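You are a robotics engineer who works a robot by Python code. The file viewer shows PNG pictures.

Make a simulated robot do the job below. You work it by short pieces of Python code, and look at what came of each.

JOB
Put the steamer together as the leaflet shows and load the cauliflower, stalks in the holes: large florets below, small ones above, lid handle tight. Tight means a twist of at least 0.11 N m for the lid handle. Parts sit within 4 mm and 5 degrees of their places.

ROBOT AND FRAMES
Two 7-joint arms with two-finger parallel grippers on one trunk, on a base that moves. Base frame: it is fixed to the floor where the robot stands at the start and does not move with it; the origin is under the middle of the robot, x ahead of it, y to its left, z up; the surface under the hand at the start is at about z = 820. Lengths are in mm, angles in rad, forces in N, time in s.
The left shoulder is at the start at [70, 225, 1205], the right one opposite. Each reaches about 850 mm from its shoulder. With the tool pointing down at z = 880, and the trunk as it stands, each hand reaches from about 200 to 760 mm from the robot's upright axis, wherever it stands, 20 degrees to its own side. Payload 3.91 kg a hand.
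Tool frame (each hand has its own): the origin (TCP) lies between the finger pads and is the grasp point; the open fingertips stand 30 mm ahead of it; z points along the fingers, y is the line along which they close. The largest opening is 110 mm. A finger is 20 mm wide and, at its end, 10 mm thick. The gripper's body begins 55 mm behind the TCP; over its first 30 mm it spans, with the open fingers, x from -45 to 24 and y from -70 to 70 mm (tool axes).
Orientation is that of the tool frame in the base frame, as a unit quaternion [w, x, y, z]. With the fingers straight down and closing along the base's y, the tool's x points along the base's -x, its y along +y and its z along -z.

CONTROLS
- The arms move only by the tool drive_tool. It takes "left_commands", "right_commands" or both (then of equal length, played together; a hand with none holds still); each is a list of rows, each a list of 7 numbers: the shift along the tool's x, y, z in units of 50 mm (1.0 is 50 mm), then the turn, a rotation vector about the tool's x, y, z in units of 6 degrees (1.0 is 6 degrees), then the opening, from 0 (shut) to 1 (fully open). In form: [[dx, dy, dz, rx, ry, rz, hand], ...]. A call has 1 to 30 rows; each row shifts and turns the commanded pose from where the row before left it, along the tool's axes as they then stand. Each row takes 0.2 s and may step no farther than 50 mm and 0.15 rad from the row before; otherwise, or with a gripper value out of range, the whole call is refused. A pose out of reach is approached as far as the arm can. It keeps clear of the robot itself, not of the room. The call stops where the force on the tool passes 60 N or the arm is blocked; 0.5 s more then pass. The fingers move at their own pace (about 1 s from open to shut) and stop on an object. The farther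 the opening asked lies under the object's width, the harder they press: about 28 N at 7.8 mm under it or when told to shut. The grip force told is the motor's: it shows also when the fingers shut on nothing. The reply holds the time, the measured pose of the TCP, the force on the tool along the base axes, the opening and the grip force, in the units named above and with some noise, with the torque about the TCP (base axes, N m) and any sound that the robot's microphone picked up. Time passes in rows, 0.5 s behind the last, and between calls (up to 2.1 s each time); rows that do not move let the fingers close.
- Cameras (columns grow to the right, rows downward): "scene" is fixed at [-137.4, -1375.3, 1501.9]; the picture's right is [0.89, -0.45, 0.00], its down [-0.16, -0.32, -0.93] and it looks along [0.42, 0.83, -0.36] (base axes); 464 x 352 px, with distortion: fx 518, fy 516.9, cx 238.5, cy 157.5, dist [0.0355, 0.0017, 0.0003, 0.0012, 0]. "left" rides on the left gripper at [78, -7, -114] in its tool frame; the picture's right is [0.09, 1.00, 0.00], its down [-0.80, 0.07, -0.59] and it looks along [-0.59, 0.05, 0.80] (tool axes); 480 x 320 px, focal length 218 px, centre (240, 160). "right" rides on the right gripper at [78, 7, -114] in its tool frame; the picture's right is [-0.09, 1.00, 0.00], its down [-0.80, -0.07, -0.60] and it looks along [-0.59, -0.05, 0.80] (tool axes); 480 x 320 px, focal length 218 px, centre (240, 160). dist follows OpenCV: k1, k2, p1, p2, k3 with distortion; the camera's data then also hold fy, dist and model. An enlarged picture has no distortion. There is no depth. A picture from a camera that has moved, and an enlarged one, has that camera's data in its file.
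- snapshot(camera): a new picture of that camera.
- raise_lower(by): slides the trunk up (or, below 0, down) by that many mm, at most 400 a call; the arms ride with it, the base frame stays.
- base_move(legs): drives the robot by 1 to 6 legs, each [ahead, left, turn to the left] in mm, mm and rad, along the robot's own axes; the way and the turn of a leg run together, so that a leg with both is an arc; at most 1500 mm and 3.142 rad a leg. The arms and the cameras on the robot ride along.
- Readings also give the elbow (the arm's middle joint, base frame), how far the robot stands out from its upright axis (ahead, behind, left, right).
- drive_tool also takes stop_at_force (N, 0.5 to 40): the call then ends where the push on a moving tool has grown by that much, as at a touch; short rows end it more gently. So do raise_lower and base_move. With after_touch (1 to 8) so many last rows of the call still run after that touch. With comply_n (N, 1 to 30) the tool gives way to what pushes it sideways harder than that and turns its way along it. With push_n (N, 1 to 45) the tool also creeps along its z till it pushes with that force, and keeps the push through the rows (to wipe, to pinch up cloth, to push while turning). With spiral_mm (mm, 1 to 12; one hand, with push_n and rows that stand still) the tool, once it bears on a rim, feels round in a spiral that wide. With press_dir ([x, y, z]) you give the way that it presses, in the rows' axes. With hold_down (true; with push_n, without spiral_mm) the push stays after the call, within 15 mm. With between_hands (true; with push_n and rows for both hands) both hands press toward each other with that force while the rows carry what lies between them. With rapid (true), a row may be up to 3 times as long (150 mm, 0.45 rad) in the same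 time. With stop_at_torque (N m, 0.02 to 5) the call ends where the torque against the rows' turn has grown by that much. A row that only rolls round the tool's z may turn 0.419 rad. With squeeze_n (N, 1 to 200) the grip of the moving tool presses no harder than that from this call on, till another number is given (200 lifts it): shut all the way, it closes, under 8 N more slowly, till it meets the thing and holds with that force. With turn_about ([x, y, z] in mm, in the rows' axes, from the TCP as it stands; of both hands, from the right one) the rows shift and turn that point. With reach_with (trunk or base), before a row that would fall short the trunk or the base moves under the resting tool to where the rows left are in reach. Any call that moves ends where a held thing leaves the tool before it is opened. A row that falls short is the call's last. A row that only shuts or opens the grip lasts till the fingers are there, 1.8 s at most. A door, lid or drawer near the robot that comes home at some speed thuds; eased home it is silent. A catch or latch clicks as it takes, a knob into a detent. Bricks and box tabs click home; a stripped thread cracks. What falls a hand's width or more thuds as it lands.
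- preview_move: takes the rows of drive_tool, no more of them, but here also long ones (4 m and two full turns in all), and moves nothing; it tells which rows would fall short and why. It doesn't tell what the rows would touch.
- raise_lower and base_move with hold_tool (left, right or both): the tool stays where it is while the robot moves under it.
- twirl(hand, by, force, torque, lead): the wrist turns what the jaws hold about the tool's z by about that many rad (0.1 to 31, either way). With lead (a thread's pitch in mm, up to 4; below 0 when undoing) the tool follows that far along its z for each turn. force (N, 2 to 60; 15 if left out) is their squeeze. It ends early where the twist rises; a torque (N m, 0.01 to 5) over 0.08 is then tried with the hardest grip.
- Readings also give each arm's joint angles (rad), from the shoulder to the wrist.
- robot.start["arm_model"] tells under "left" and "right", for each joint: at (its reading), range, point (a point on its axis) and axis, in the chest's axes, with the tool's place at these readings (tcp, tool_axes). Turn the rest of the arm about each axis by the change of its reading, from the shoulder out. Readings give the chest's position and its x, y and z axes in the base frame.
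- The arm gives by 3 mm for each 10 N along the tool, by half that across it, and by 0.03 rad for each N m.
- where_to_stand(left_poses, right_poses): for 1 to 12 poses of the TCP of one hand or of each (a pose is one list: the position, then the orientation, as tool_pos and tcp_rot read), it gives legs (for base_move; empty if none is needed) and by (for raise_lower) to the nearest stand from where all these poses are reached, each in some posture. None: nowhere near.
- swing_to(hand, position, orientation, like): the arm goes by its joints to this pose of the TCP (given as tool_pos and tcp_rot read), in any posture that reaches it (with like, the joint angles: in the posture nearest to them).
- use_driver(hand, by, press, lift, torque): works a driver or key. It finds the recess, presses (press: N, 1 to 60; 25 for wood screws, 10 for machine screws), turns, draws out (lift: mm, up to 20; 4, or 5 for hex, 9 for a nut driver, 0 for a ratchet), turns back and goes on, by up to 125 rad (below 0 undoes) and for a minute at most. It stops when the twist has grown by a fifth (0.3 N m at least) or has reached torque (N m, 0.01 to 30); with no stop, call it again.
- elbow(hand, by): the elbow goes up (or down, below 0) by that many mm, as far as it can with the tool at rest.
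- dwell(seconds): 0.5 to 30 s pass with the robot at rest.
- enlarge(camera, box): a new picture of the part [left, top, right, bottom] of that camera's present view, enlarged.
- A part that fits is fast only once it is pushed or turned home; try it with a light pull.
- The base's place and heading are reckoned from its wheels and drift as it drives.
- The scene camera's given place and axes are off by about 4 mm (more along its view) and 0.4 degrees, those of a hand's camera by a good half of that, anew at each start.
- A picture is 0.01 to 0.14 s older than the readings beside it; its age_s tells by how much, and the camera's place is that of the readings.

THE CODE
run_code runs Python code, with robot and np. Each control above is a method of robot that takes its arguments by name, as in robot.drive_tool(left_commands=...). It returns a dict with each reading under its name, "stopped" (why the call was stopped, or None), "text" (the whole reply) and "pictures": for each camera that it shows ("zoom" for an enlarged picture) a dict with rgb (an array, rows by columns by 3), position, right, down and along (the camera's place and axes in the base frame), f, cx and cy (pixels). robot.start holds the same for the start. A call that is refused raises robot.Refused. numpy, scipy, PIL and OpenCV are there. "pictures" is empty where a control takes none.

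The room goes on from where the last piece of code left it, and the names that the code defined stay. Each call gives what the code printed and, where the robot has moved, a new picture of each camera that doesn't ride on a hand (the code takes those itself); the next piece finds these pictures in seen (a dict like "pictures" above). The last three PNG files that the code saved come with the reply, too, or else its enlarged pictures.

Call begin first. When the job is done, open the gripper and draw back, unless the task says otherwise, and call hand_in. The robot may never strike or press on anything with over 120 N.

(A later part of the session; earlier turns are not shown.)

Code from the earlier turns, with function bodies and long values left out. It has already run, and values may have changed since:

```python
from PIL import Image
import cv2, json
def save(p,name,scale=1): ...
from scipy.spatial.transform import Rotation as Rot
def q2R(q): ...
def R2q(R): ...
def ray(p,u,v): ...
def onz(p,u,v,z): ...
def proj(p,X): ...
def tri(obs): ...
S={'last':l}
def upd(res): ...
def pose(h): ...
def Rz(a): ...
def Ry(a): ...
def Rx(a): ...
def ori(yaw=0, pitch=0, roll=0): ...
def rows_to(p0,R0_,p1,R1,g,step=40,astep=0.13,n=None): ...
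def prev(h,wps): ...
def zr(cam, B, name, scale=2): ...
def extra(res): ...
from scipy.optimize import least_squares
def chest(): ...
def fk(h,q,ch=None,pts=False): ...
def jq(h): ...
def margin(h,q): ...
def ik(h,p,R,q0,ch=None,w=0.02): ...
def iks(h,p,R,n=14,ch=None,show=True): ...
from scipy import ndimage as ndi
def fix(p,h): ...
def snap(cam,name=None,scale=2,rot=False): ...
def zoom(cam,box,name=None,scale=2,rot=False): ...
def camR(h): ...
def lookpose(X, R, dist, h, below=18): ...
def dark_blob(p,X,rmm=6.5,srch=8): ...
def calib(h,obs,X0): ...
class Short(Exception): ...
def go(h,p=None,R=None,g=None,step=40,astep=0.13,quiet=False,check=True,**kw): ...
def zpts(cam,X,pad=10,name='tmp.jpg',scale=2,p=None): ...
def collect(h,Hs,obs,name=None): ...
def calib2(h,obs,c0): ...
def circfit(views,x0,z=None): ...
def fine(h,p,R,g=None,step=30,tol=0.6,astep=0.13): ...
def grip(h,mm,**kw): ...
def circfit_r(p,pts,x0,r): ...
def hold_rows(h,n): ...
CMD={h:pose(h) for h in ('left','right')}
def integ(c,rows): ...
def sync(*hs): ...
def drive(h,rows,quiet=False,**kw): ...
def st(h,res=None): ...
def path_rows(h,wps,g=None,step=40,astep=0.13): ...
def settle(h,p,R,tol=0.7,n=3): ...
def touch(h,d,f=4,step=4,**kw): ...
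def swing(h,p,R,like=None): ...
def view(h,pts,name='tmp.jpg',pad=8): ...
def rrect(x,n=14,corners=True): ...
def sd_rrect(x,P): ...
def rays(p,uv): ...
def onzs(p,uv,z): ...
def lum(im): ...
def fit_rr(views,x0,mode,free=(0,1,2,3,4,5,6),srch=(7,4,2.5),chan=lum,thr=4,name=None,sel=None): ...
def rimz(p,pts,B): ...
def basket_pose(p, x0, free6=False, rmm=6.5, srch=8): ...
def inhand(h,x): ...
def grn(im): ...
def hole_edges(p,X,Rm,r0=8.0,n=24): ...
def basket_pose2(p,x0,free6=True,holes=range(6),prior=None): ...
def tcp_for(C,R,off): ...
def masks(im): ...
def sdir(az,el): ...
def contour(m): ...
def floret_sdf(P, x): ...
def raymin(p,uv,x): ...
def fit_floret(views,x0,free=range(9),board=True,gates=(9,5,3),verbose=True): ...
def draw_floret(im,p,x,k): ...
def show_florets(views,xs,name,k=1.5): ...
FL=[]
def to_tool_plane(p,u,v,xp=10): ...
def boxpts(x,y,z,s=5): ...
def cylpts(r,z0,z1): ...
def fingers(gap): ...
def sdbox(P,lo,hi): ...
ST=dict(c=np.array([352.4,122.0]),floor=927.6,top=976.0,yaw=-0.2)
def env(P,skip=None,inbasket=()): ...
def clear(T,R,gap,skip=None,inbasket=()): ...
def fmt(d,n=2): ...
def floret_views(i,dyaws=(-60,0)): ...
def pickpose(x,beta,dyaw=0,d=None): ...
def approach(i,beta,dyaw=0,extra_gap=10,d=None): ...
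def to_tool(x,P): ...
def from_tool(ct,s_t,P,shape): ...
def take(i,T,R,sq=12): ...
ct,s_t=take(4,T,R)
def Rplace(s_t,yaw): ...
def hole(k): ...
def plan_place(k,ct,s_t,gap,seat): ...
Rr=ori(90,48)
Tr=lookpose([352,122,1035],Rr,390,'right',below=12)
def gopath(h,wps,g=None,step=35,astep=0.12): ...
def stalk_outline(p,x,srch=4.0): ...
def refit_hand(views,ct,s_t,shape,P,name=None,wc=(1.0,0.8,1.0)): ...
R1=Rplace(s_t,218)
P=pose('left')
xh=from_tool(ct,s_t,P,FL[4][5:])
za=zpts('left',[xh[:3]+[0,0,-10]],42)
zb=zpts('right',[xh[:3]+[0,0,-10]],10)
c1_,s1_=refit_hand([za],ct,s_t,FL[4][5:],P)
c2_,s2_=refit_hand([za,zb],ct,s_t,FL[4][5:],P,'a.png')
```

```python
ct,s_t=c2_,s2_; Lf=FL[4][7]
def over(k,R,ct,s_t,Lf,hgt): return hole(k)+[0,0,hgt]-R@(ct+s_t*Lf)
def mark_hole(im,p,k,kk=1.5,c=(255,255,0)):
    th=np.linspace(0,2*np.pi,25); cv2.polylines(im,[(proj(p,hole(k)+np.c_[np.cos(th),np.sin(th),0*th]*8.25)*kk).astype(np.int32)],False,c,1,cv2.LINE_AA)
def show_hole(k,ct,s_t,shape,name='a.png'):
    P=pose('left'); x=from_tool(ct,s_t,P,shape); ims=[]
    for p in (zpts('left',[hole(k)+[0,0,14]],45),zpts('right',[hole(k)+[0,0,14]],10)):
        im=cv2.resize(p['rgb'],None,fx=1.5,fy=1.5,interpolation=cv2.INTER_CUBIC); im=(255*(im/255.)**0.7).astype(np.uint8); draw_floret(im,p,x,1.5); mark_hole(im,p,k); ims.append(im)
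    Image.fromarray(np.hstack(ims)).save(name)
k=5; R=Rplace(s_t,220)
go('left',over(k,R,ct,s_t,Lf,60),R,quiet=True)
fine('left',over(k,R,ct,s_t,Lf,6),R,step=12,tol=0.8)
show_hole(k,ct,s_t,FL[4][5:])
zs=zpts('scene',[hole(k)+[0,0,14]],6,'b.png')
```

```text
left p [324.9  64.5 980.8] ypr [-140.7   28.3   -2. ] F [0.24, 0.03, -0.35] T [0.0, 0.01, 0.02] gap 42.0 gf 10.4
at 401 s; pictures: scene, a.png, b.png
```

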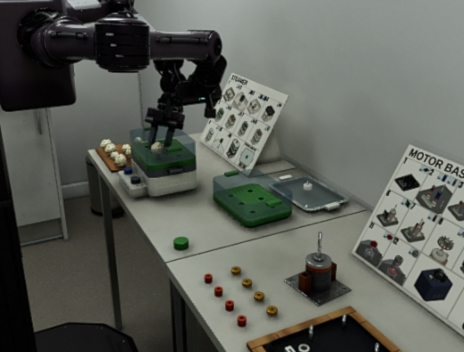

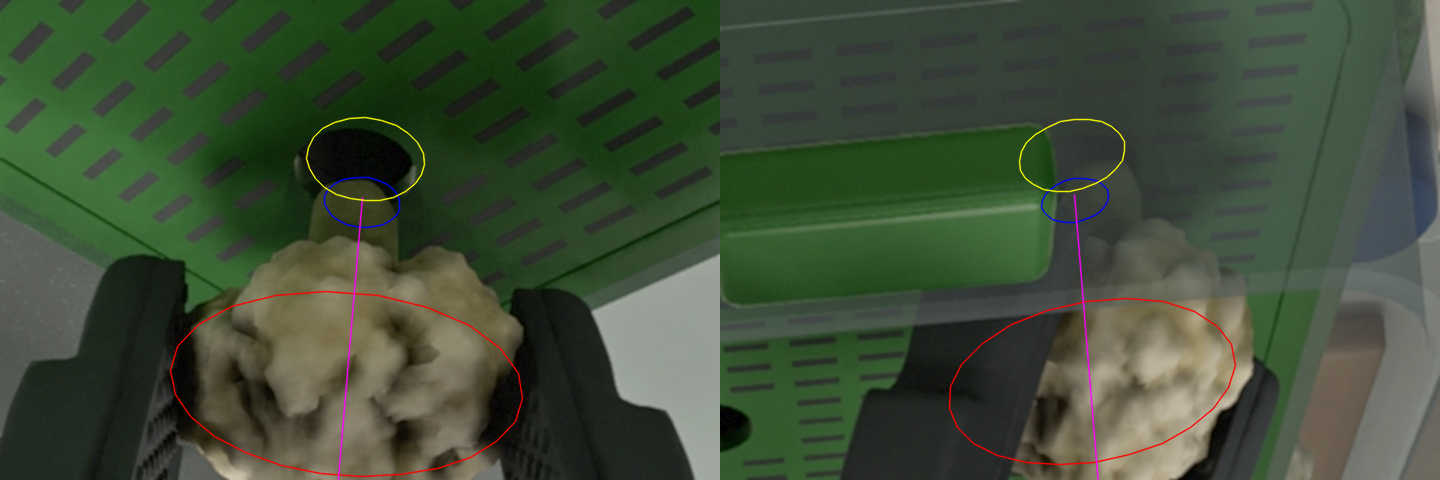

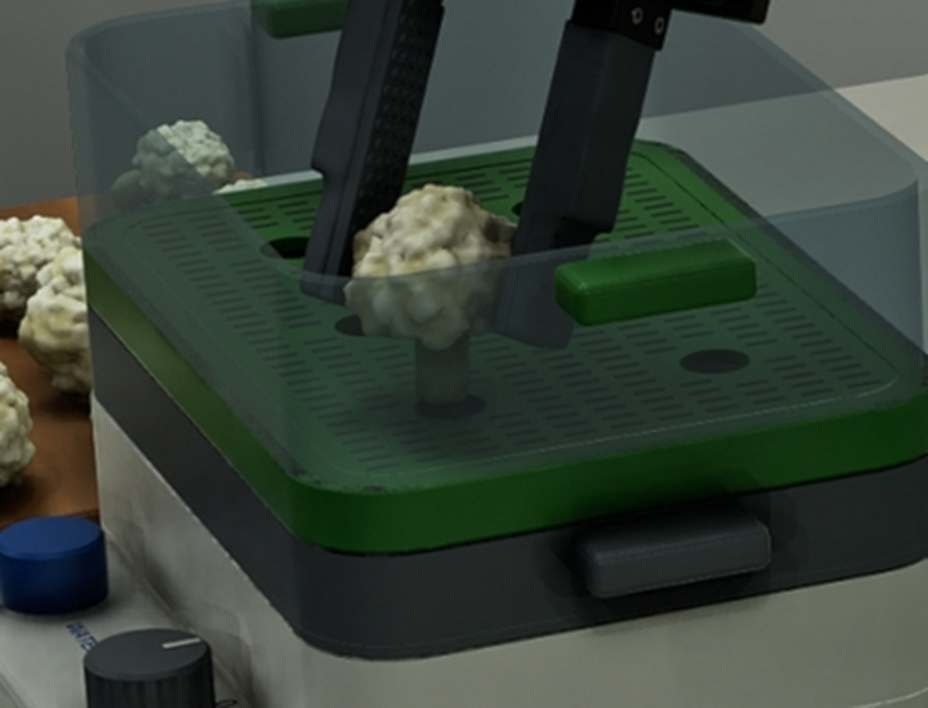

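```python
T=over(k,R,ct,s_t,Lf,5)+[1.8,0.5,0]
go('left',T,R,quiet=True)
touch('left',[0,0,-22],2.5,1.5)
P=pose('left'); print('tip depth',(P[0]+P[1]@(ct+s_t*Lf))-hole(k), 'finger clr',fmt(clear(P[0],P[1],42,-1)[0]))
show_hole(k,ct,s_t,FL[4][5:])
zs=zpts('scene',[hole(k)+[0,0,14]],6,'b.png')
```

```text
>> ["stopped in row 13 (left hand): the force on the tool changed by as much as was asked; the commanded pose now lies on the row's line, as far along as the tool got"]
left p [324.9  66.7 962.1] ypr [-140.7   28.3   -2. ] F [0.2, -0.2, 0.7] T [-0.05, -0.01, -0.02] gap 42.0 gf 10.8 STOP
tip depth [  0.07   2.17 -12.24] finger clr floor 1.6 wall 11.4
at 405 s; pictures: scene, a.png, b.png
```

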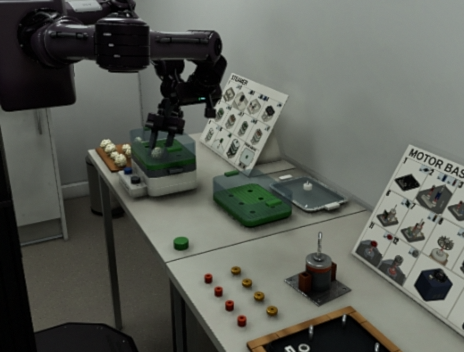

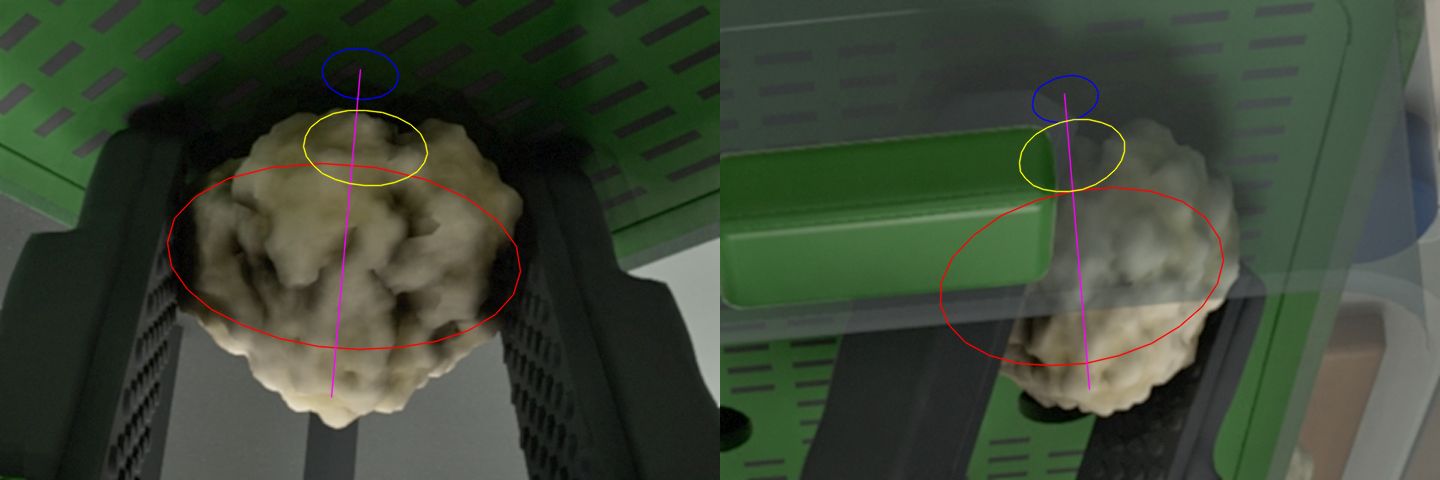

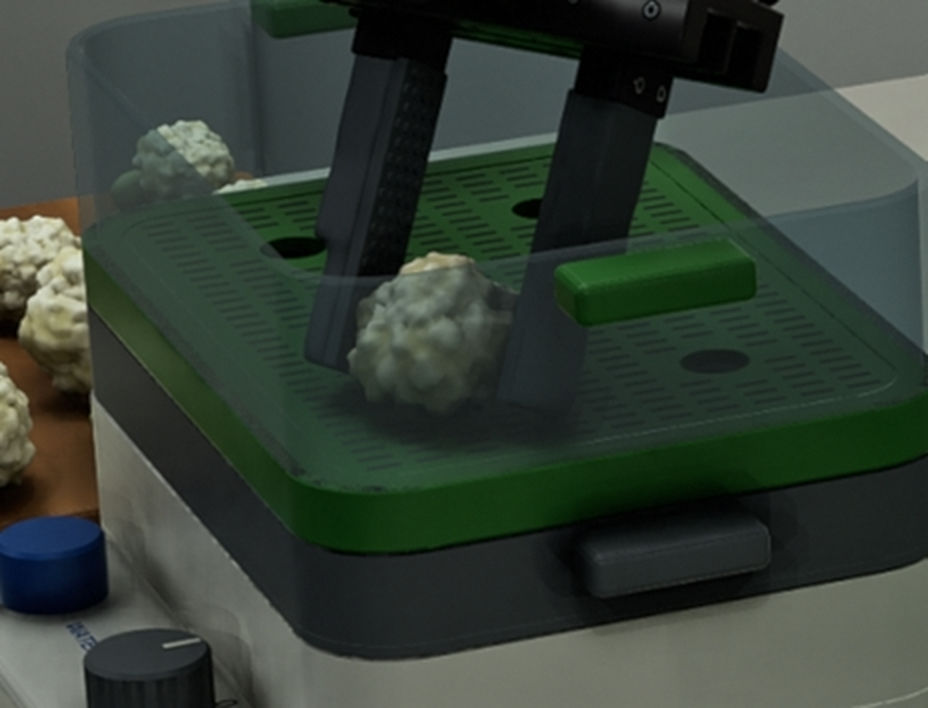

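```python
def release(gap):
    p,R=CMD['left']; go('left',p+[0,0,0.8],R,quiet=True)
    grip('left',gap,quiet=True); drive('left',hold_rows('left',2),quiet=True)
    p,R=CMD['left']; go('left',p-R[:,2]*15+[0,0,35],R,step=10,quiet=True)
    p,R=CMD['left']; go('left',p+[0,0,40],R,step=20,quiet=True)
release(51)
upd(robot.dwell(seconds=0.5))
zs=zpts('scene',[hole(k)+[0,0,14]],6,'b.png')
za=zpts('left',[hole(k)+[0,0,14]],45,'a.png')
```

```text
at 410 s; pictures: scene, b.png, a.png
```

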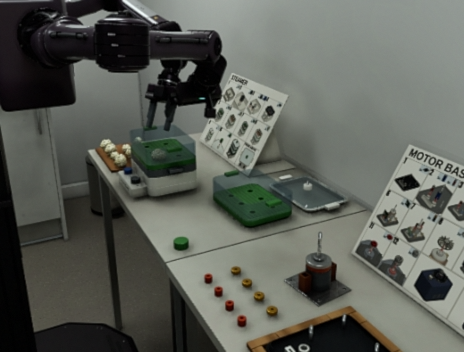

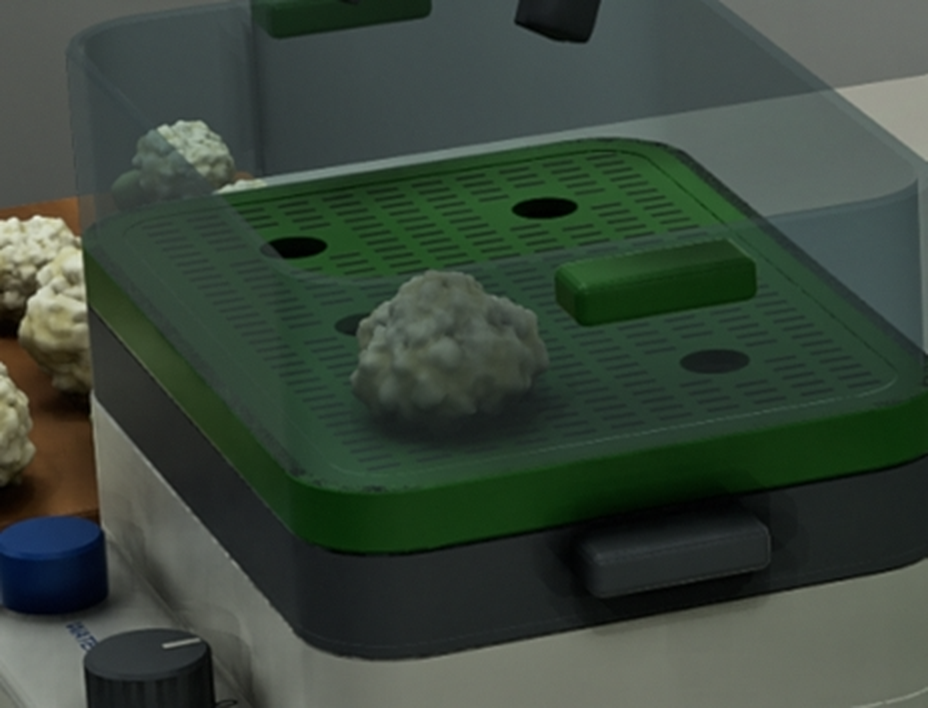

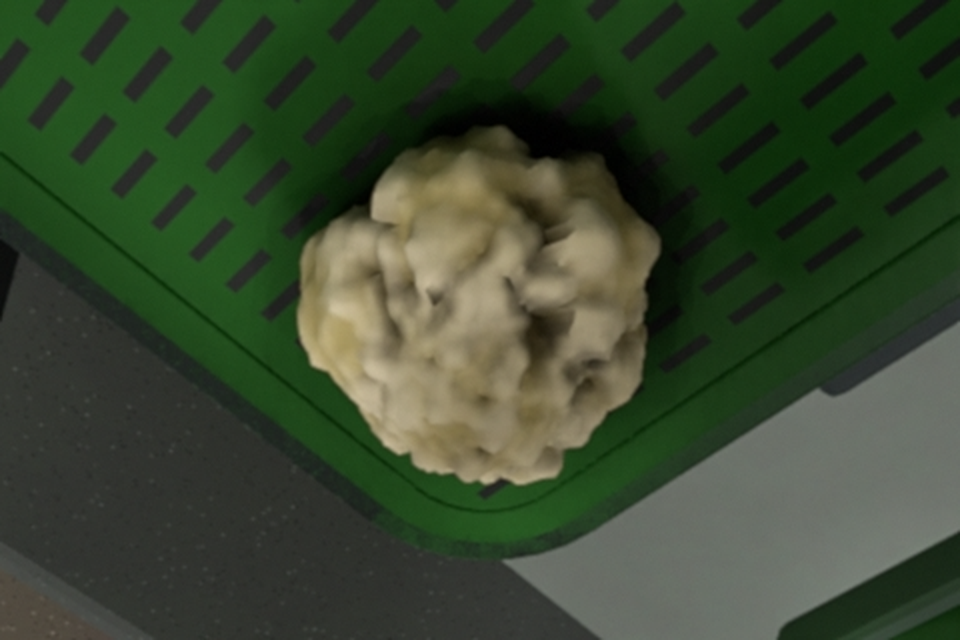

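```python
PLACED=[(hole(5)+[0,0,14],23)]; FLshape={4:FL[4][5:]}; FL[4]=None
A=[];B=[]
for i in range(8):
    upd(robot.dwell(seconds=0.5)); p=snap('left'); pp,RR=pose('left'); o,C=p['raw']; A.append(RR.T@(o-pp)); B.append(Rot.from_matrix(RR.T@C))
A=np.array(A); print(A.mean(0),A.std(0)); MR=Rot.concatenate(B).mean(); print([round(np.degrees((b*MR.inv()).magnitude()),2) for b in B])
MOUNT=(A.mean(0),MR.as_matrix())
def pose_from_pic(p):
    o,C=p['raw']; R=C@MOUNT[1].T; return o-R@MOUNT[0],R
for i in range(3):
    z=zpts('left',[hole(k)+[0,0,14]],45); print(pose_from_pic(z)[0],z['cx'],z['cy'],z['f'])
go('left',[330,330,1070],ori(270),g=0.6,quiet=True)
v=view('right',[hole(j) for j in (0,1,3,4)],'a.png',pad=8); xr=basket_pose2(v,[351.8,121.5,928.3,0],False,holes=[0,1,3,4])
```

```text
[  80.22   -6.94 -113.39] [0.02 0.03 0.03]
[np.float64(0.0), np.float64(0.0), np.float64(0.0), np.float64(0.0), np.float64(0.0), np.float64(0.0), np.float64(0.0), np.float64(0.0)]
[ 332.7    69.28 1053.61] 213.3 533.3 776.0
[ 332.7    69.28 1053.61] 213.3 533.3 776.0
[ 332.7    69.28 1053.61] 213.3 533.3 776.0
basket [349.98 120.41 929.96  -0.66   0.     0.     8.17] holes [0, 1, 3, 4] med 0.08
at 417 s; pictures: scene, a.png
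```

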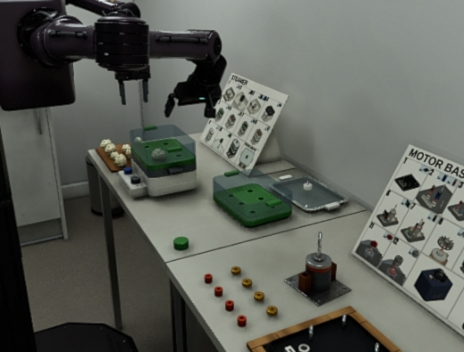

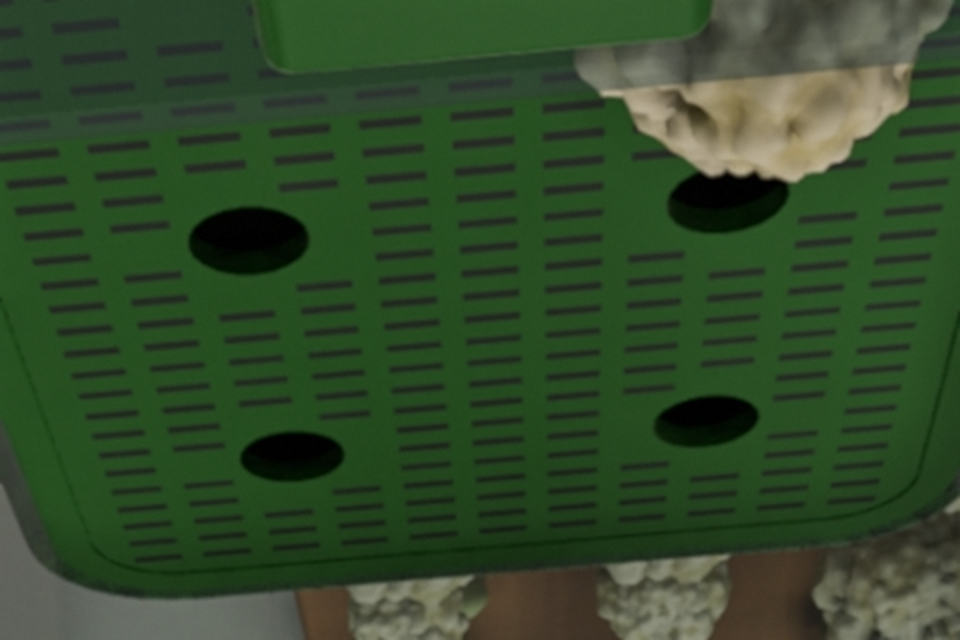

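```python
R=ori(260); rows=[]
go('left',[355,150,1050],R,g=1.0,quiet=True)
rng=np.random.default_rng(1)
for i in range(8):
    T=np.array([355,150,1050])+rng.uniform(-6,6,3)
    go('left',T,R,quiet=True); upd(robot.dwell(seconds=0.5))
    v=zpts('left',[hole(j) for j in (0,1,3,4)],15)
    import io,contextlib
    with contextlib.redirect_stdout(io.StringIO()): x=basket_pose2(v,[351.8,121.5,928.3,0],False,holes=[0,1,3,4])
    pp,RR=pose('left'); o,C=v['raw']
    true_cam=o-(x[:3]-[351.8,121.5,928.3])
    cm=CMD['left'][0]
    rows.append(np.concatenate([o-true_cam, pp+RR@camR('left')-true_cam, cm+R@camR('left')-true_cam]))
rows=np.array(rows); print(rows); print(rows.std(0))
```

```text
[[ 0.09  1.17 -0.76 -0.28  0.16  0.92 -2.01  0.41 -1.23]
 [ 0.2  -0.28 -0.78 -0.57 -0.2  -0.8  -0.97  0.89 -1.7 ]
 [ 1.65 -0.14 -0.2  -0.82  0.54  0.08 -0.27  1.   -1.7 ]
 [ 1.09  0.89 -0.86  0.25  1.09  0.19 -0.13  0.36 -1.31]
 [-0.14  0.8  -1.17  0.19  1.29 -0.5  -0.93  0.6  -1.64]
 [ 0.77 -0.07 -0.94 -0.1   0.81  0.04 -1.03  0.07 -0.7 ]
 [ 0.48  0.86 -0.78  0.61  1.55 -0.2  -1.32  0.84  0.23]
 [ 0.76  0.36  0.98 -0.11  0.94 -0.05 -0.43  1.81 -0.45]]
[0.54 0.52 0.64 0.43 0.54 0.48 0.58 0.5  0.65]
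at 429 s; pictures: scene, 708_zoom.png, 712_zoom.png, 716_zoom.png
```

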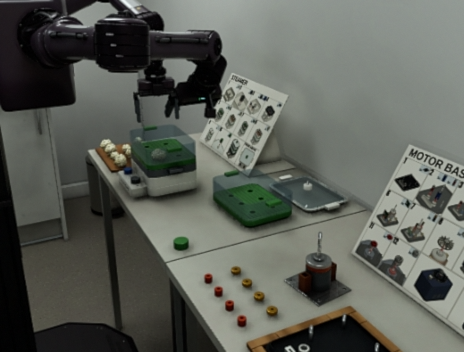

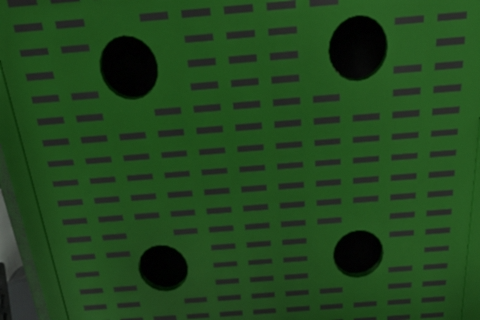

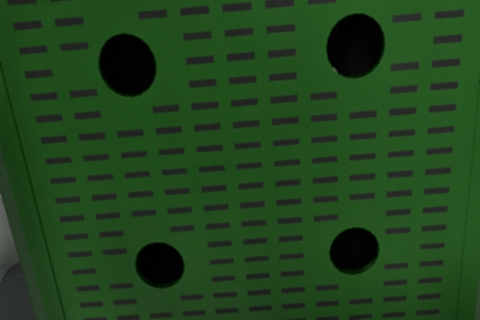

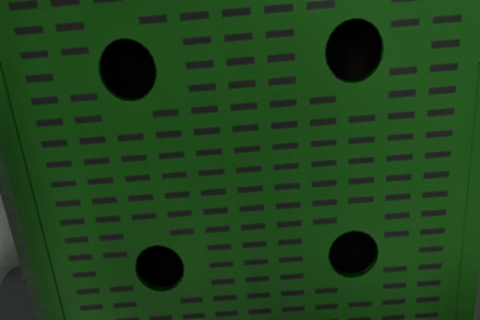

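```python
al=np.array([-0.594,0.0533,0.8027]); al/=np.linalg.norm(al); rt=np.array([7,78,0.]); rt/=np.linalg.norm(rt); 
print(np.degrees(Rot.from_matrix(MOUNT[1].T@np.c_[rt,np.cross(al,rt),al]).magnitude()))
MOUNT=(camR('left'),np.c_[rt,np.cross(al,rt),al])
ROFF=np.array([1.8,1.1,-1.7])
def survey(i,name='a.png',extra=()):
    vs=floret_views(i,(-70,0)); x=fit_floret(vs+list(extra),FL[i]); x=fit_floret(vs+list(extra),x,gates=(3,)); FL[i]=x
    if name: show_florets(vs,[x],name)
    return x
def best_pick(i,betas,dyaws=(0,-8,8,-15,15),eg=10):
    x=FL[i]; o=[]
    for b_ in betas:
        for dy in dyaws:
            T,R=pickpose(x,b_,dy); f,b=clear(T,R,2*x[5]+eg,i); f2_,b2_=clear(T-R[:,2]*15,R,2*x[5]+eg,i); f3_,b3_=clear(T-R[:,2]*32,R,2*x[5]+eg,i)
            cf=min(min(f.values()),min(f2_.values()),min(f3_.values())); cb=min(min(b.values()),min(b3_.values()))
            o.append((round(min(cf,3)+min(cb-8,0)+b_*0.1-abs(dy)*0.06,2),b_,dy,round(cf,1),round(cb,1)))
    o.sort(reverse=True); print([tuple(float(v) for v in a) for a in o[:3]]); return o[0][1],o[0][2]
H={}
def fetch(i,beta,dyaw=0,eg=10,sq=15,name='b.png'):
    T,R=approach(i,beta,dyaw,eg); ct,s_t=take(i,T,R,sq)
    H.update(i=i,ct=ct,s=s_t,shape=FL[i][5:].copy(),gap=S['last']['left_finger_gap'],x0=FL[i].copy())
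    za=zpts('left',[from_tool(ct,s_t,pose('left'),H['shape'])[:3]],50); xh=from_tool(ct,s_t,pose_from_pic(za),H['shape'])
    if name: show_florets([za],[xh],name,1.5)
    assert H['gap']>1.4*H['shape'][0], 'missed'
    FL[i]=None
def inspect(name='c.png',carry=True):
    ct,s_t=H['ct'],H['s']; R1=Rplace(s_t,218); p,R=CMD['left']; zt=ST['top']+60
    if carry: gopath('left',[([p[0],max(p[1],400),zt-25],None),([352,340,zt+35],Rplace(s_t,250)),(np.array([352,122,zt])-R1@ct,R1)])
    upd(robot.dwell(seconds=0.7)); P=pose('left'); xh=from_tool(ct,s_t,P,H['shape']); big=H['shape'][0]>19
    za=zpts('left',[xh[:3]+[0,0,-10]],42 if big else 36); zb=zpts('right',[xh[:3]+[0,0,-10]],10); zb['position']=zb['position']+ROFF
    Pc=pose_from_pic(za); zb['position']=zb['position']+(Pc[0]-P[0])*0.5
    H['ct2'],H['s2']=refit_hand([za,zb],ct,s_t,H['shape'],Pc,name); print('tip moved (tool)',H['ct2']+H['s2']*H['shape'][2]-ct-s_t*H['shape'][2],'gap',S['last']['left_finger_gap'])
survey(8); b_,dy=best_pick(8,(28,32,36)); fetch(8,b_,dy); inspect()
```

```text
0.11840615948622608
[254.64 486.15 854.04  97.29  33.14  21.73  18.16  31.68   5.43] [(50, 72), (65, 90)] 0.44
[254.65 486.14 854.01  97.29  33.1   21.73  18.16  31.67   5.43] [(49, 72), (63, 90)] 0.46
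[(6.6, 36.0, 0.0, 7.4, 15.1), (6.2, 32.0, 0.0, 7.6, 19.1), (6.12, 36.0, 8.0, 7.4, 15.6)]
fingers board 7.4 table 18.4 | body florets 15.1 board 53.4
left p [259.5 457.6 894.1] ypr [-82.7 -35.5  -0.4] F [-0.02, -0.25, 0.47] T [0.01, 0.02, 0.03] gap 53.5 gf 0.1 
left p [256.9 475.5 868.8] ypr [-82.7 -35.8  -0. ] F [-0.14, -0.05, 0.27] T [-0.02, 0.02, 0.03] gap 41.8 gf 14.1 
left p [258.7 475.5 914.7] ypr [-82.6 -35.7  -0.1] F [-0.21, -0.15, -0.43] T [0.01, 0.01, -0.03] gap 41.8 gf 13.4 
  >> ['left hand out of reach, approached as far as the arm can: row 3 (row 3: joint 3, 5 at its end (1 is at the shoulder); short by 33.0 mm and 0.0 rad)']
left p [258.4 476.1 978.8] ypr [-82.7 -35.8  -0.2] F [-0.8, 0.5, -0.5] T [0.01, 0.01, -0.02] gap 41.8 gf 13.7 
[ 1.9   0.96 -2.55  2.13 -1.48 -0.4   1.31]
Traceback (most recent call last):
  File "code81", line 33, in <module>
    survey(8); b_,dy=best_pick(8,(28,32,36)); fetch(8,b_,dy); inspect()
                                                              ~~~~~~~^^
  File "code81", line 28, in inspect
    if carry: gopath('left',[([p[0],max(p[1],400),zt-25],None),([352,340,zt+35],Rplace(s_t,250)),(np.array([352,122,zt])-R1@ct,R1)])
              ~~~~~~^^^^^^^^^^^^^^^^^^^^^^^^^^^^^^^^^^^^^^^^^^^^^^^^^^^^^^^^^^^^^^^^^^^^^^^^^^^^^^^^^^^^^^^^^^^^^^^^^^^^^^^^^^^^^^^^
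  File "code73", line 4, in gopath
    if res['stopped'] or any('out of reach' in x for x in extra(res)): st(h); print(jq(h)); raise Short()
                                                                                            ^^^^^^^^^^^^^
Short
at 450 s; pictures: scene, a.png, b.png
```

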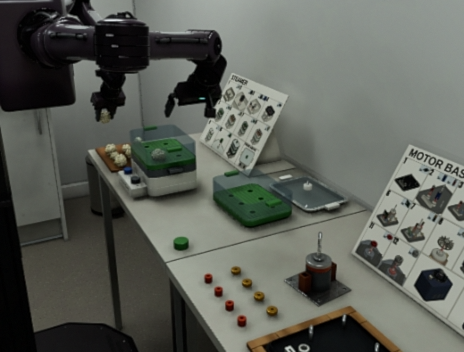

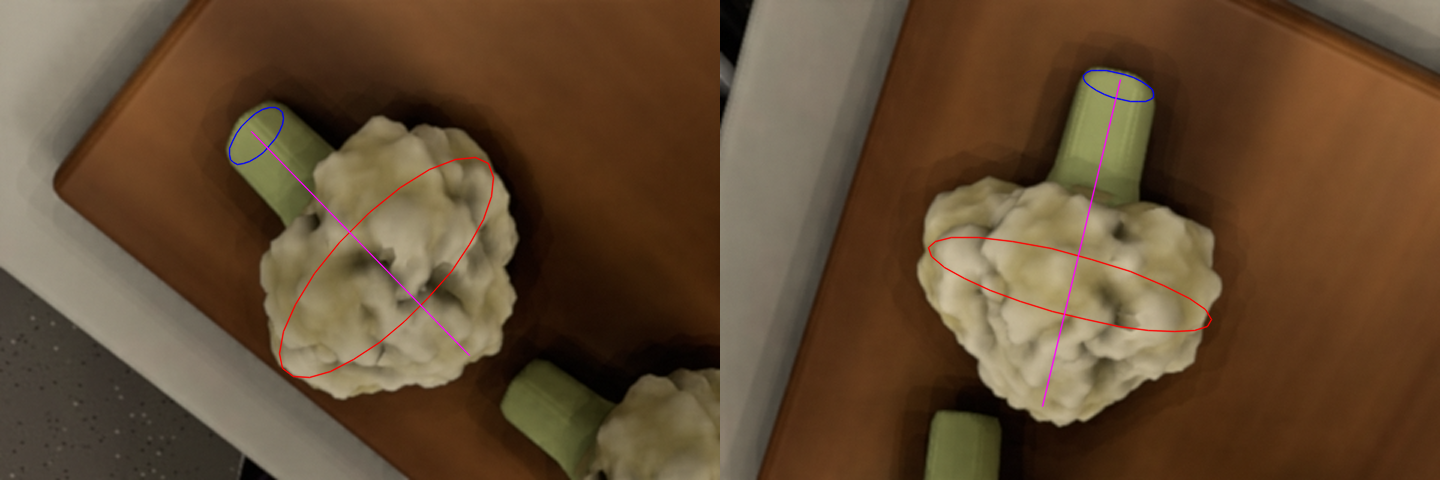

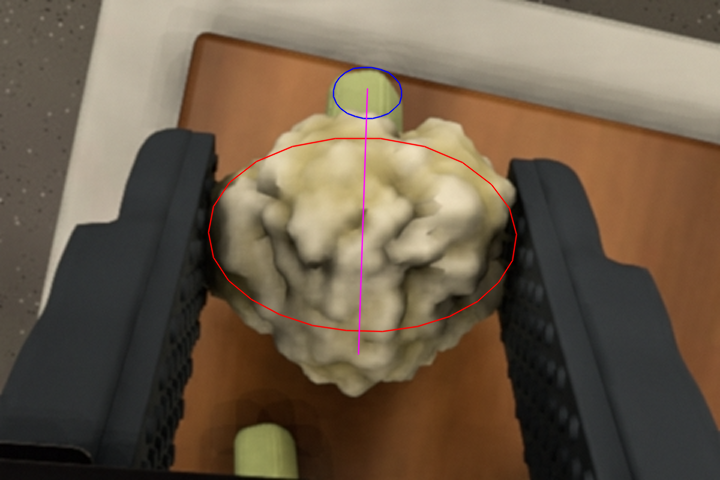

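```python
def inspect(name='c.png',carry=True):
    ct,s_t=H['ct'],H['s']; R1=Rplace(s_t,218); p,R=CMD['left']; zt=ST['top']+60
    if carry: gopath('left',[([320,420,max(p[2]+20,980)],ori(265,0)),([352,340,zt+35],Rplace(s_t,250)),(np.array([352,122,zt])-R1@ct,R1)])
    upd(robot.dwell(seconds=0.7)); P=pose('left'); xh=from_tool(ct,s_t,P,H['shape']); big=H['shape'][0]>19
    za=zpts('left',[xh[:3]+[0,0,-10]],42 if big else 36); zb=zpts('right',[xh[:3]+[0,0,-10]],10); zb['position']=zb['position']+ROFF
    Pc=pose_from_pic(za); zb['position']=zb['position']+(Pc[0]-(P[0]+CMD['left'][0])/2)*0.8
    H['ct2'],H['s2']=refit_hand([za,zb],ct,s_t,H['shape'],Pc,name); print('tip moved (tool)',H['ct2']+H['s2']*H['shape'][2]-ct-s_t*H['shape'][2],'gap',S['last']['left_finger_gap'])
inspect()
```

```text
in hand: shift [-0.12  0.03 -0.3 ] turn deg [ 0.73 -0.18] r/cam [ 0.08  0.39 -0.09] n [17, 31] med 0.18 gamma 20.9
tip moved (tool) [-0.21 -0.34 -0.27] gap 41.8
at 454 s; pictures: scene, c.png
```

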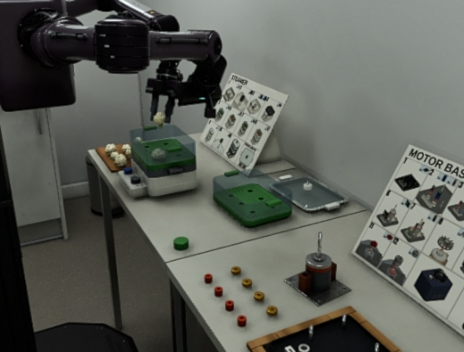

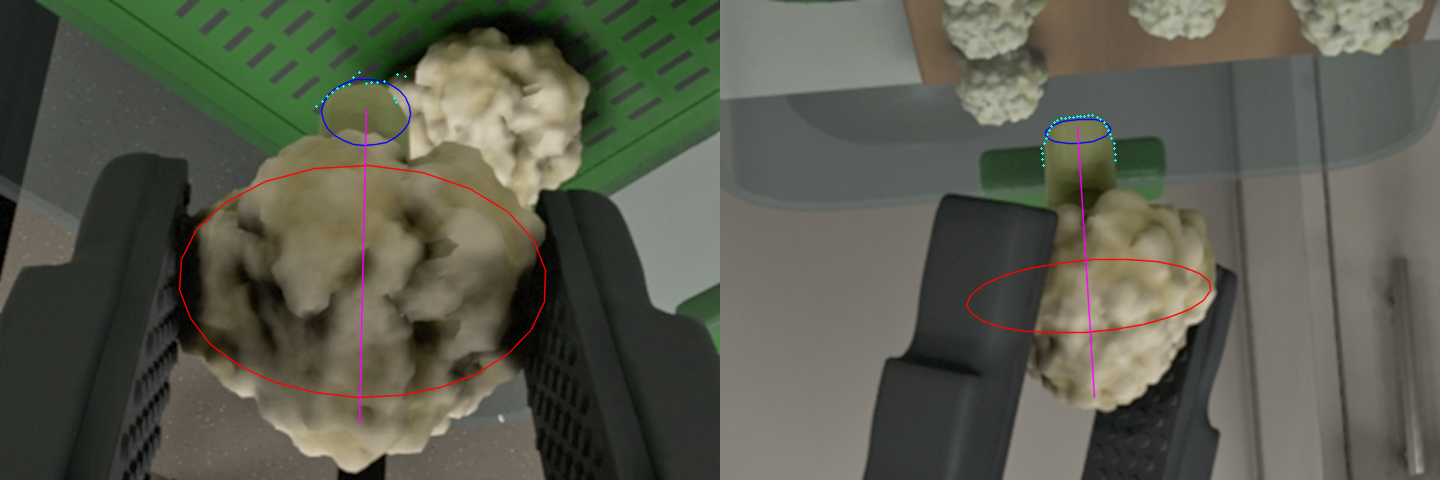

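```python
def plan_place(k,ct,s_t,gap,seat):
    best=[]
    for yaw in range(190,321,10):
        R=Rplace(s_t,yaw); T=hole(k)+[0,0,seat]-R@ct; f,b=clear(T,R,gap,-1,PLACED)
        c=min(f['wall'],f['placed'],min(b.values())-3)
        for dz in (12,25,40):
            f2_,b2_=clear(T+[0,0,dz],R,gap,-1,PLACED); c=min(c,f2_['wall'],f2_['placed'])
        best.append((min(c,8)-abs(yaw-240)*0.01,yaw,fmt(f,3),fmt(b),T,R))
    best.sort(key=lambda a:-a[0])
    for a in best:
        q,e=ik('left',a[4],a[5],jq('left'))
        if e<0.1 and margin('left',q).min()>0.1: print(a[:4]); return a[1]
def put(k,name='a.png'):
    ct,s_t,Lf=H['ct2'],H['s2'],H['shape'][2]; big=H['shape'][0]>19; og=H['gap']+9
    yaw=plan_place(k,ct,s_t,og,Lf-13); R=Rplace(s_t,yaw)
    go('left',over(k,R,ct,s_t,Lf,62),R,quiet=True)
    go('left',over(k,R,ct,s_t,Lf,20),R,step=14,quiet=True)
    fine('left',over(k,R,ct,s_t,Lf,5),R,step=8,tol=1.3)
    zs1=zpts('scene',[hole(k)+[0,0,14]],6)
    touch('left',[0,0,-24],2.5,1.5)
    P=pose('left'); dep=(P[0]+P[1]@(ct+s_t*Lf))-hole(k); print('tip depth',dep,'finger clr',fmt(clear(P[0],P[1],H['gap'],-1,PLACED)[0]))
    if dep[2]>-7.5:
        show_hole(k,ct,s_t,H['shape'],name); print('NOT IN'); return False
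    release(og); PLACED.append((hole(k)+[0,0,14 if big else 11],H['shape'][0]+1))
    upd(robot.dwell(seconds=0.5)); zs2=zpts('scene',[hole(k)+[0,0,14]],6); za=zpts('left',[hole(k)+[0,0,14]],55)
    Image.fromarray(np.hstack([zs1['rgb'][17:337],zs2['rgb'][17:337],za['rgb']])).save(name); return True
put(2)
```

```text
(7.2, 320, 'floor 3.5 wall 8.1 tab 12.0', 'wall 26.9 tab 30.9')
left p [378.5  62.9 982.6] ypr [-39.4  20.9   0.9] F [-0.1, -0.06, -0.44] T [0.02, -0.03, 0.01] gap 41.8 gf 13.4 
  >> ["stopped in row 9 (left hand): the force on the tool changed by as much as was asked; the commanded pose now lies on the row's line, as far along as the tool got"]
left p [381.4  63.3 974.5] ypr [-39.4  20.8   1. ] F [-0.5, 0.2, 0.0] T [0.01, 0.01, 0.0] gap 41.8 gf 14.2 STOP
tip depth [ 2.1   0.28 -2.32] finger clr wall 10.8 floor 14.1
NOT IN
at 464 s; pictures: scene, a.png
```

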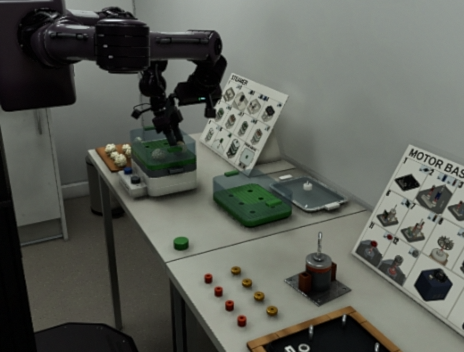

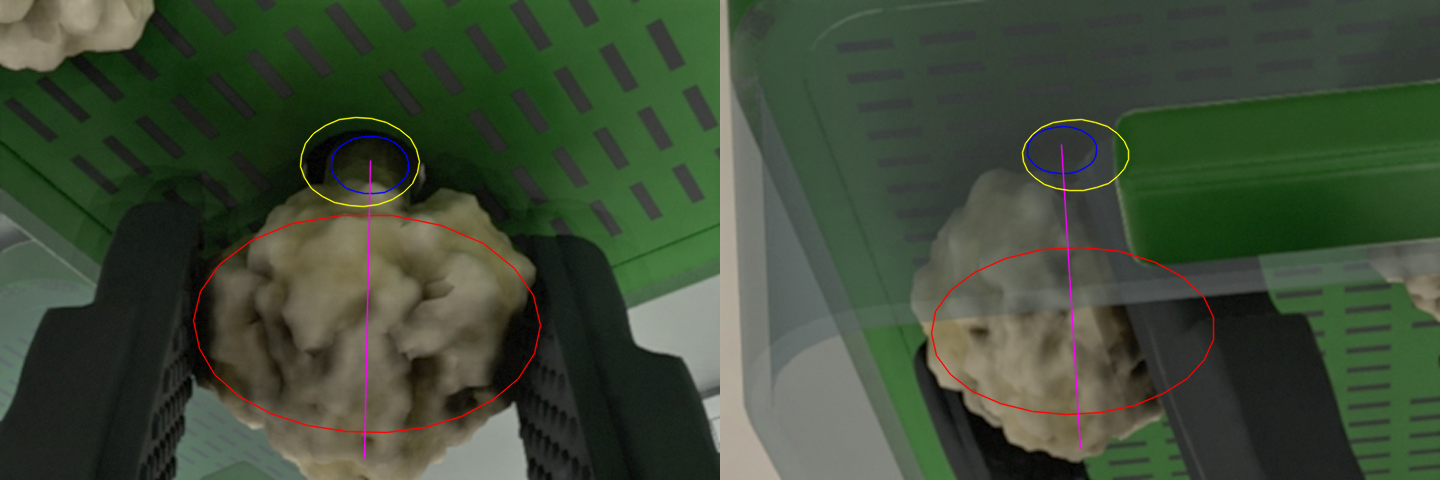

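```python
ST['floor']=930.0; k=2; ROFF=np.array([1.8,1.1,0])
zs=zpts('scene',[hole(k)+[0,0,14]],6,'b.png')
ct,s_t,Lf=H['ct2'],H['s2'],H['shape'][2]
touch('left',[-1.2,0,-16],3.5,1.5)
P=pose('left'); dep=(P[0]+P[1]@(ct+s_t*Lf))-hole(k); print('tip depth',dep,'finger clr',fmt(clear(P[0],P[1],H['gap'],-1,PLACED)[0]))
show_hole(k,ct,s_t,H['shape'],'a.png')
```

```text
>> ["stopped in row 9 (left hand): the force on the tool changed by as much as was asked; the commanded pose now lies on the row's line, as far along as the tool got"]
left p [379.9  63.7 963.4] ypr [-39.4  20.9   0.9] F [0.2, 0.1, -0.4] T [-0.02, 0.03, 0.02] gap 41.8 gf 13.4 STOP
tip depth [  0.56   0.59 -15.12] finger clr floor 1.3 wall 12.0
at 466 s; pictures: scene, b.png, a.png
```

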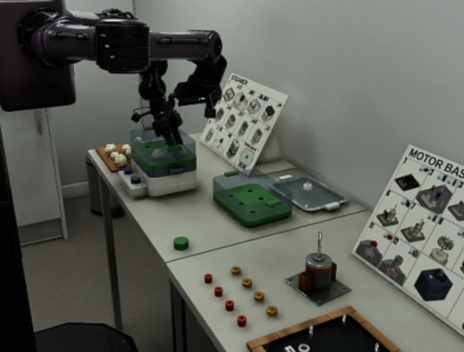

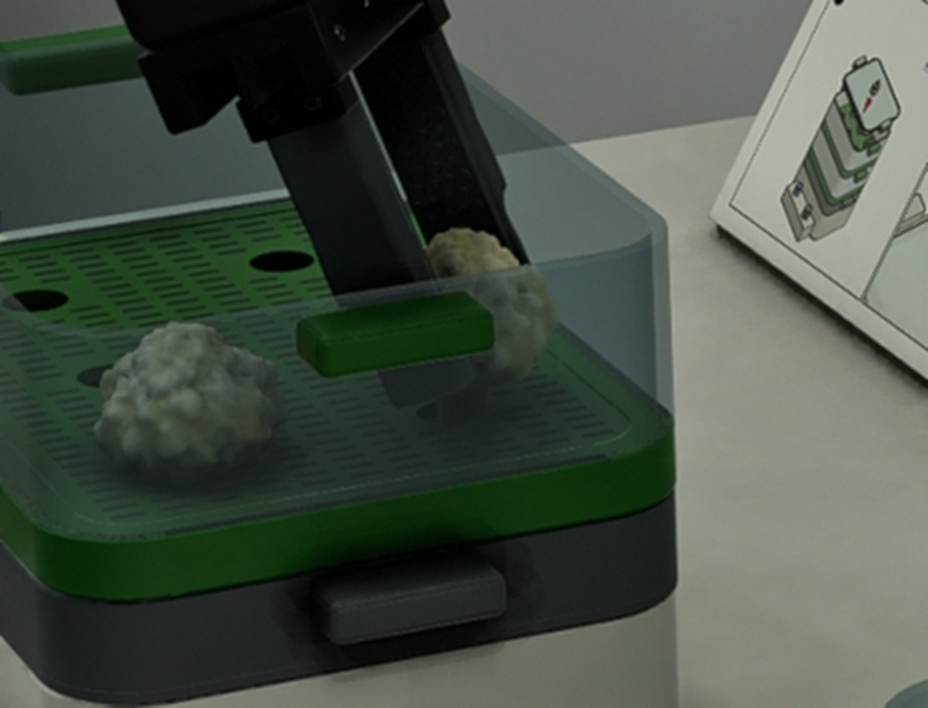

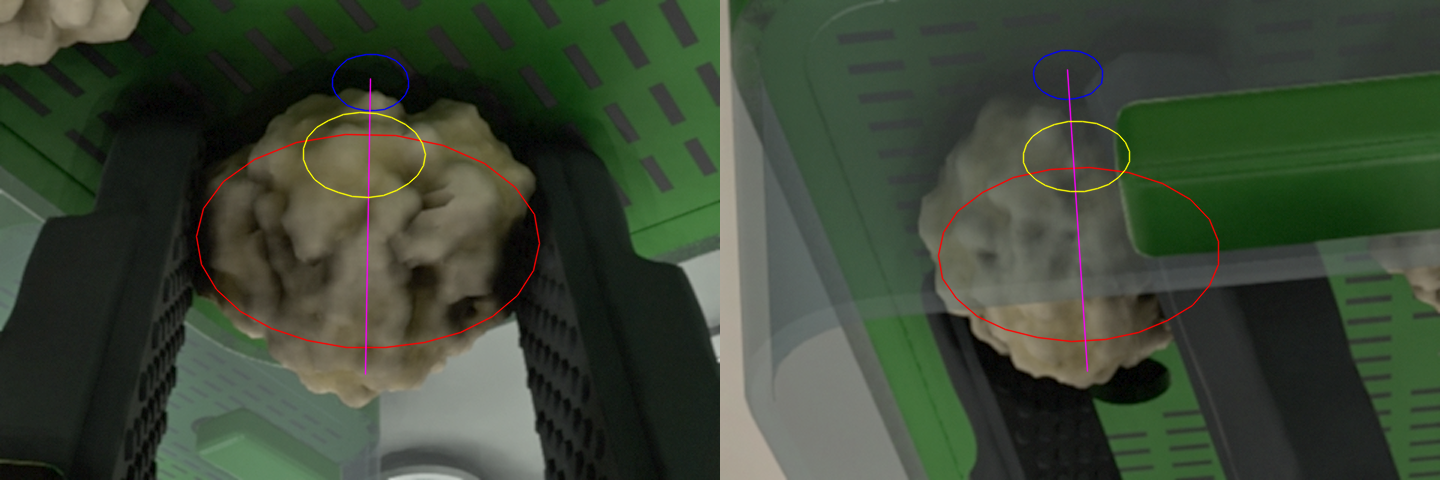

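```python
release(H['gap']+9); PLACED.append((hole(2)+[0,0,14],23))
upd(robot.dwell(seconds=0.5)); zpts('scene',[hole(2)+[-30,0,14]],6,'d.png')
def to_board():
    p,R=CMD['left']; gopath('left',[([p[0],p[1],max(p[2],ST['top']+75)],None),([340,340,ST['top']+90],ori(260,5)),([330,420,1010],ori(260,0))])
def put(k,name='a.png'):
    ct,s_t,Lf=H['ct2'],H['s2'],H['shape'][2]; big=H['shape'][0]>19; og=H['gap']+9
    yaw=plan_place(k,ct,s_t,og,Lf-13); R=Rplace(s_t,yaw)
    go('left',over(k,R,ct,s_t,Lf,62),R,quiet=True)
    go('left',over(k,R,ct,s_t,Lf,20),R,step=14,quiet=True)
    T=over(k,R,ct,s_t,Lf,5); es=[]
    for hh in (9,7,5):
        go('left',over(k,R,ct,s_t,Lf,hh),R,step=8,quiet=True); drive('left',hold_rows('left',1),quiet=True); P=pose('left'); es.append(P[0]+P[1]@(ct+s_t*Lf)-hole(k)-[0,0,hh])
    e=np.mean(es[1:],0); print('err',np.array(es).ravel())
    if np.hypot(*e[:2])>0.8: go('left',T-[e[0]*.8,e[1]*.8,0],R,quiet=True); CMD['left']=(T,R)
    zs1=zpts('scene',[hole(k)+[0,0,14]],6)
    touch('left',[0,0,-24],3,1.5)
    P=pose('left'); dep=(P[0]+P[1]@(ct+s_t*Lf))-hole(k); fc=clear(P[0],P[1],H['gap'],-1,PLACED)[0]; print('tip depth',dep,'finger clr',fmt(fc))
    if dep[2]>-9 and not (dep[2]<-6 and fc['floor']<2):
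        show_hole(k,ct,s_t,H['shape'],name); print('NOT IN'); return False
    release(og); PLACED.append((hole(k)+[0,0,14 if big else 11],H['shape'][0]+1))
    upd(robot.dwell(seconds=0.5)); zs2=zpts('scene',[hole(k)+[0,0,14]],6); za=zpts('left',[hole(k)+[0,0,14]],55)
    Image.fromarray(np.hstack([zs1['rgb'][17:337],zs2['rgb'][17:337],za['rgb']])).save(name); return True
to_board()
survey(9,None); b_,dy=best_pick(9,(28,32,36)); fetch(9,b_,dy); inspect()
```

```text
[256.57 423.35 847.62 106.78  31.38  22.06  18.7   32.22   5.28] [(19, 50), (28, 57)] 0.44
[256.56 423.26 847.03 106.84  30.78  21.95  18.93  32.07   5.35] [(18, 47), (27, 56)] 0.36
[(3.92, 32.0, 0.0, 0.7, 9.1), (3.77, 28.0, 0.0, 1.0, 14.5), (3.44, 32.0, -8.0, 0.7, 11.8)]
fingers board 0.7 florets 2.8 | body florets 9.1 tab 45.1
left p [263.7 398.5 889.1] ypr [-73.4 -31.9   0.1] F [0.02, 0.09, -0.13] T [0.01, 0.01, -0.02] gap 53.7 gf 0.0 
left p [258.4 413.2 862.6] ypr [-72.9 -32.    0.1] F [0.36, -0.1, 1.12] T [0.0, -0.03, -0.01] gap 41.9 gf 12.6 
left p [260.  413.1 905.8] ypr [-73.  -32.   -0.1] F [-0.16, -0.13, -0.18] T [-0.01, 0.04, 0.02] gap 42.0 gf 13.8 
in hand: shift [ 0.71 -0.01  3.67] turn deg [0.41 2.22] r/cam [ 0.21 -1.42  0.16] n [25, 24] med 0.19 gamma 29.5
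tip moved (tool) [ 1.81 -0.21  3.08] gap 42.0
at 497 s; pictures: scene, d.png, b.png, c.png
```

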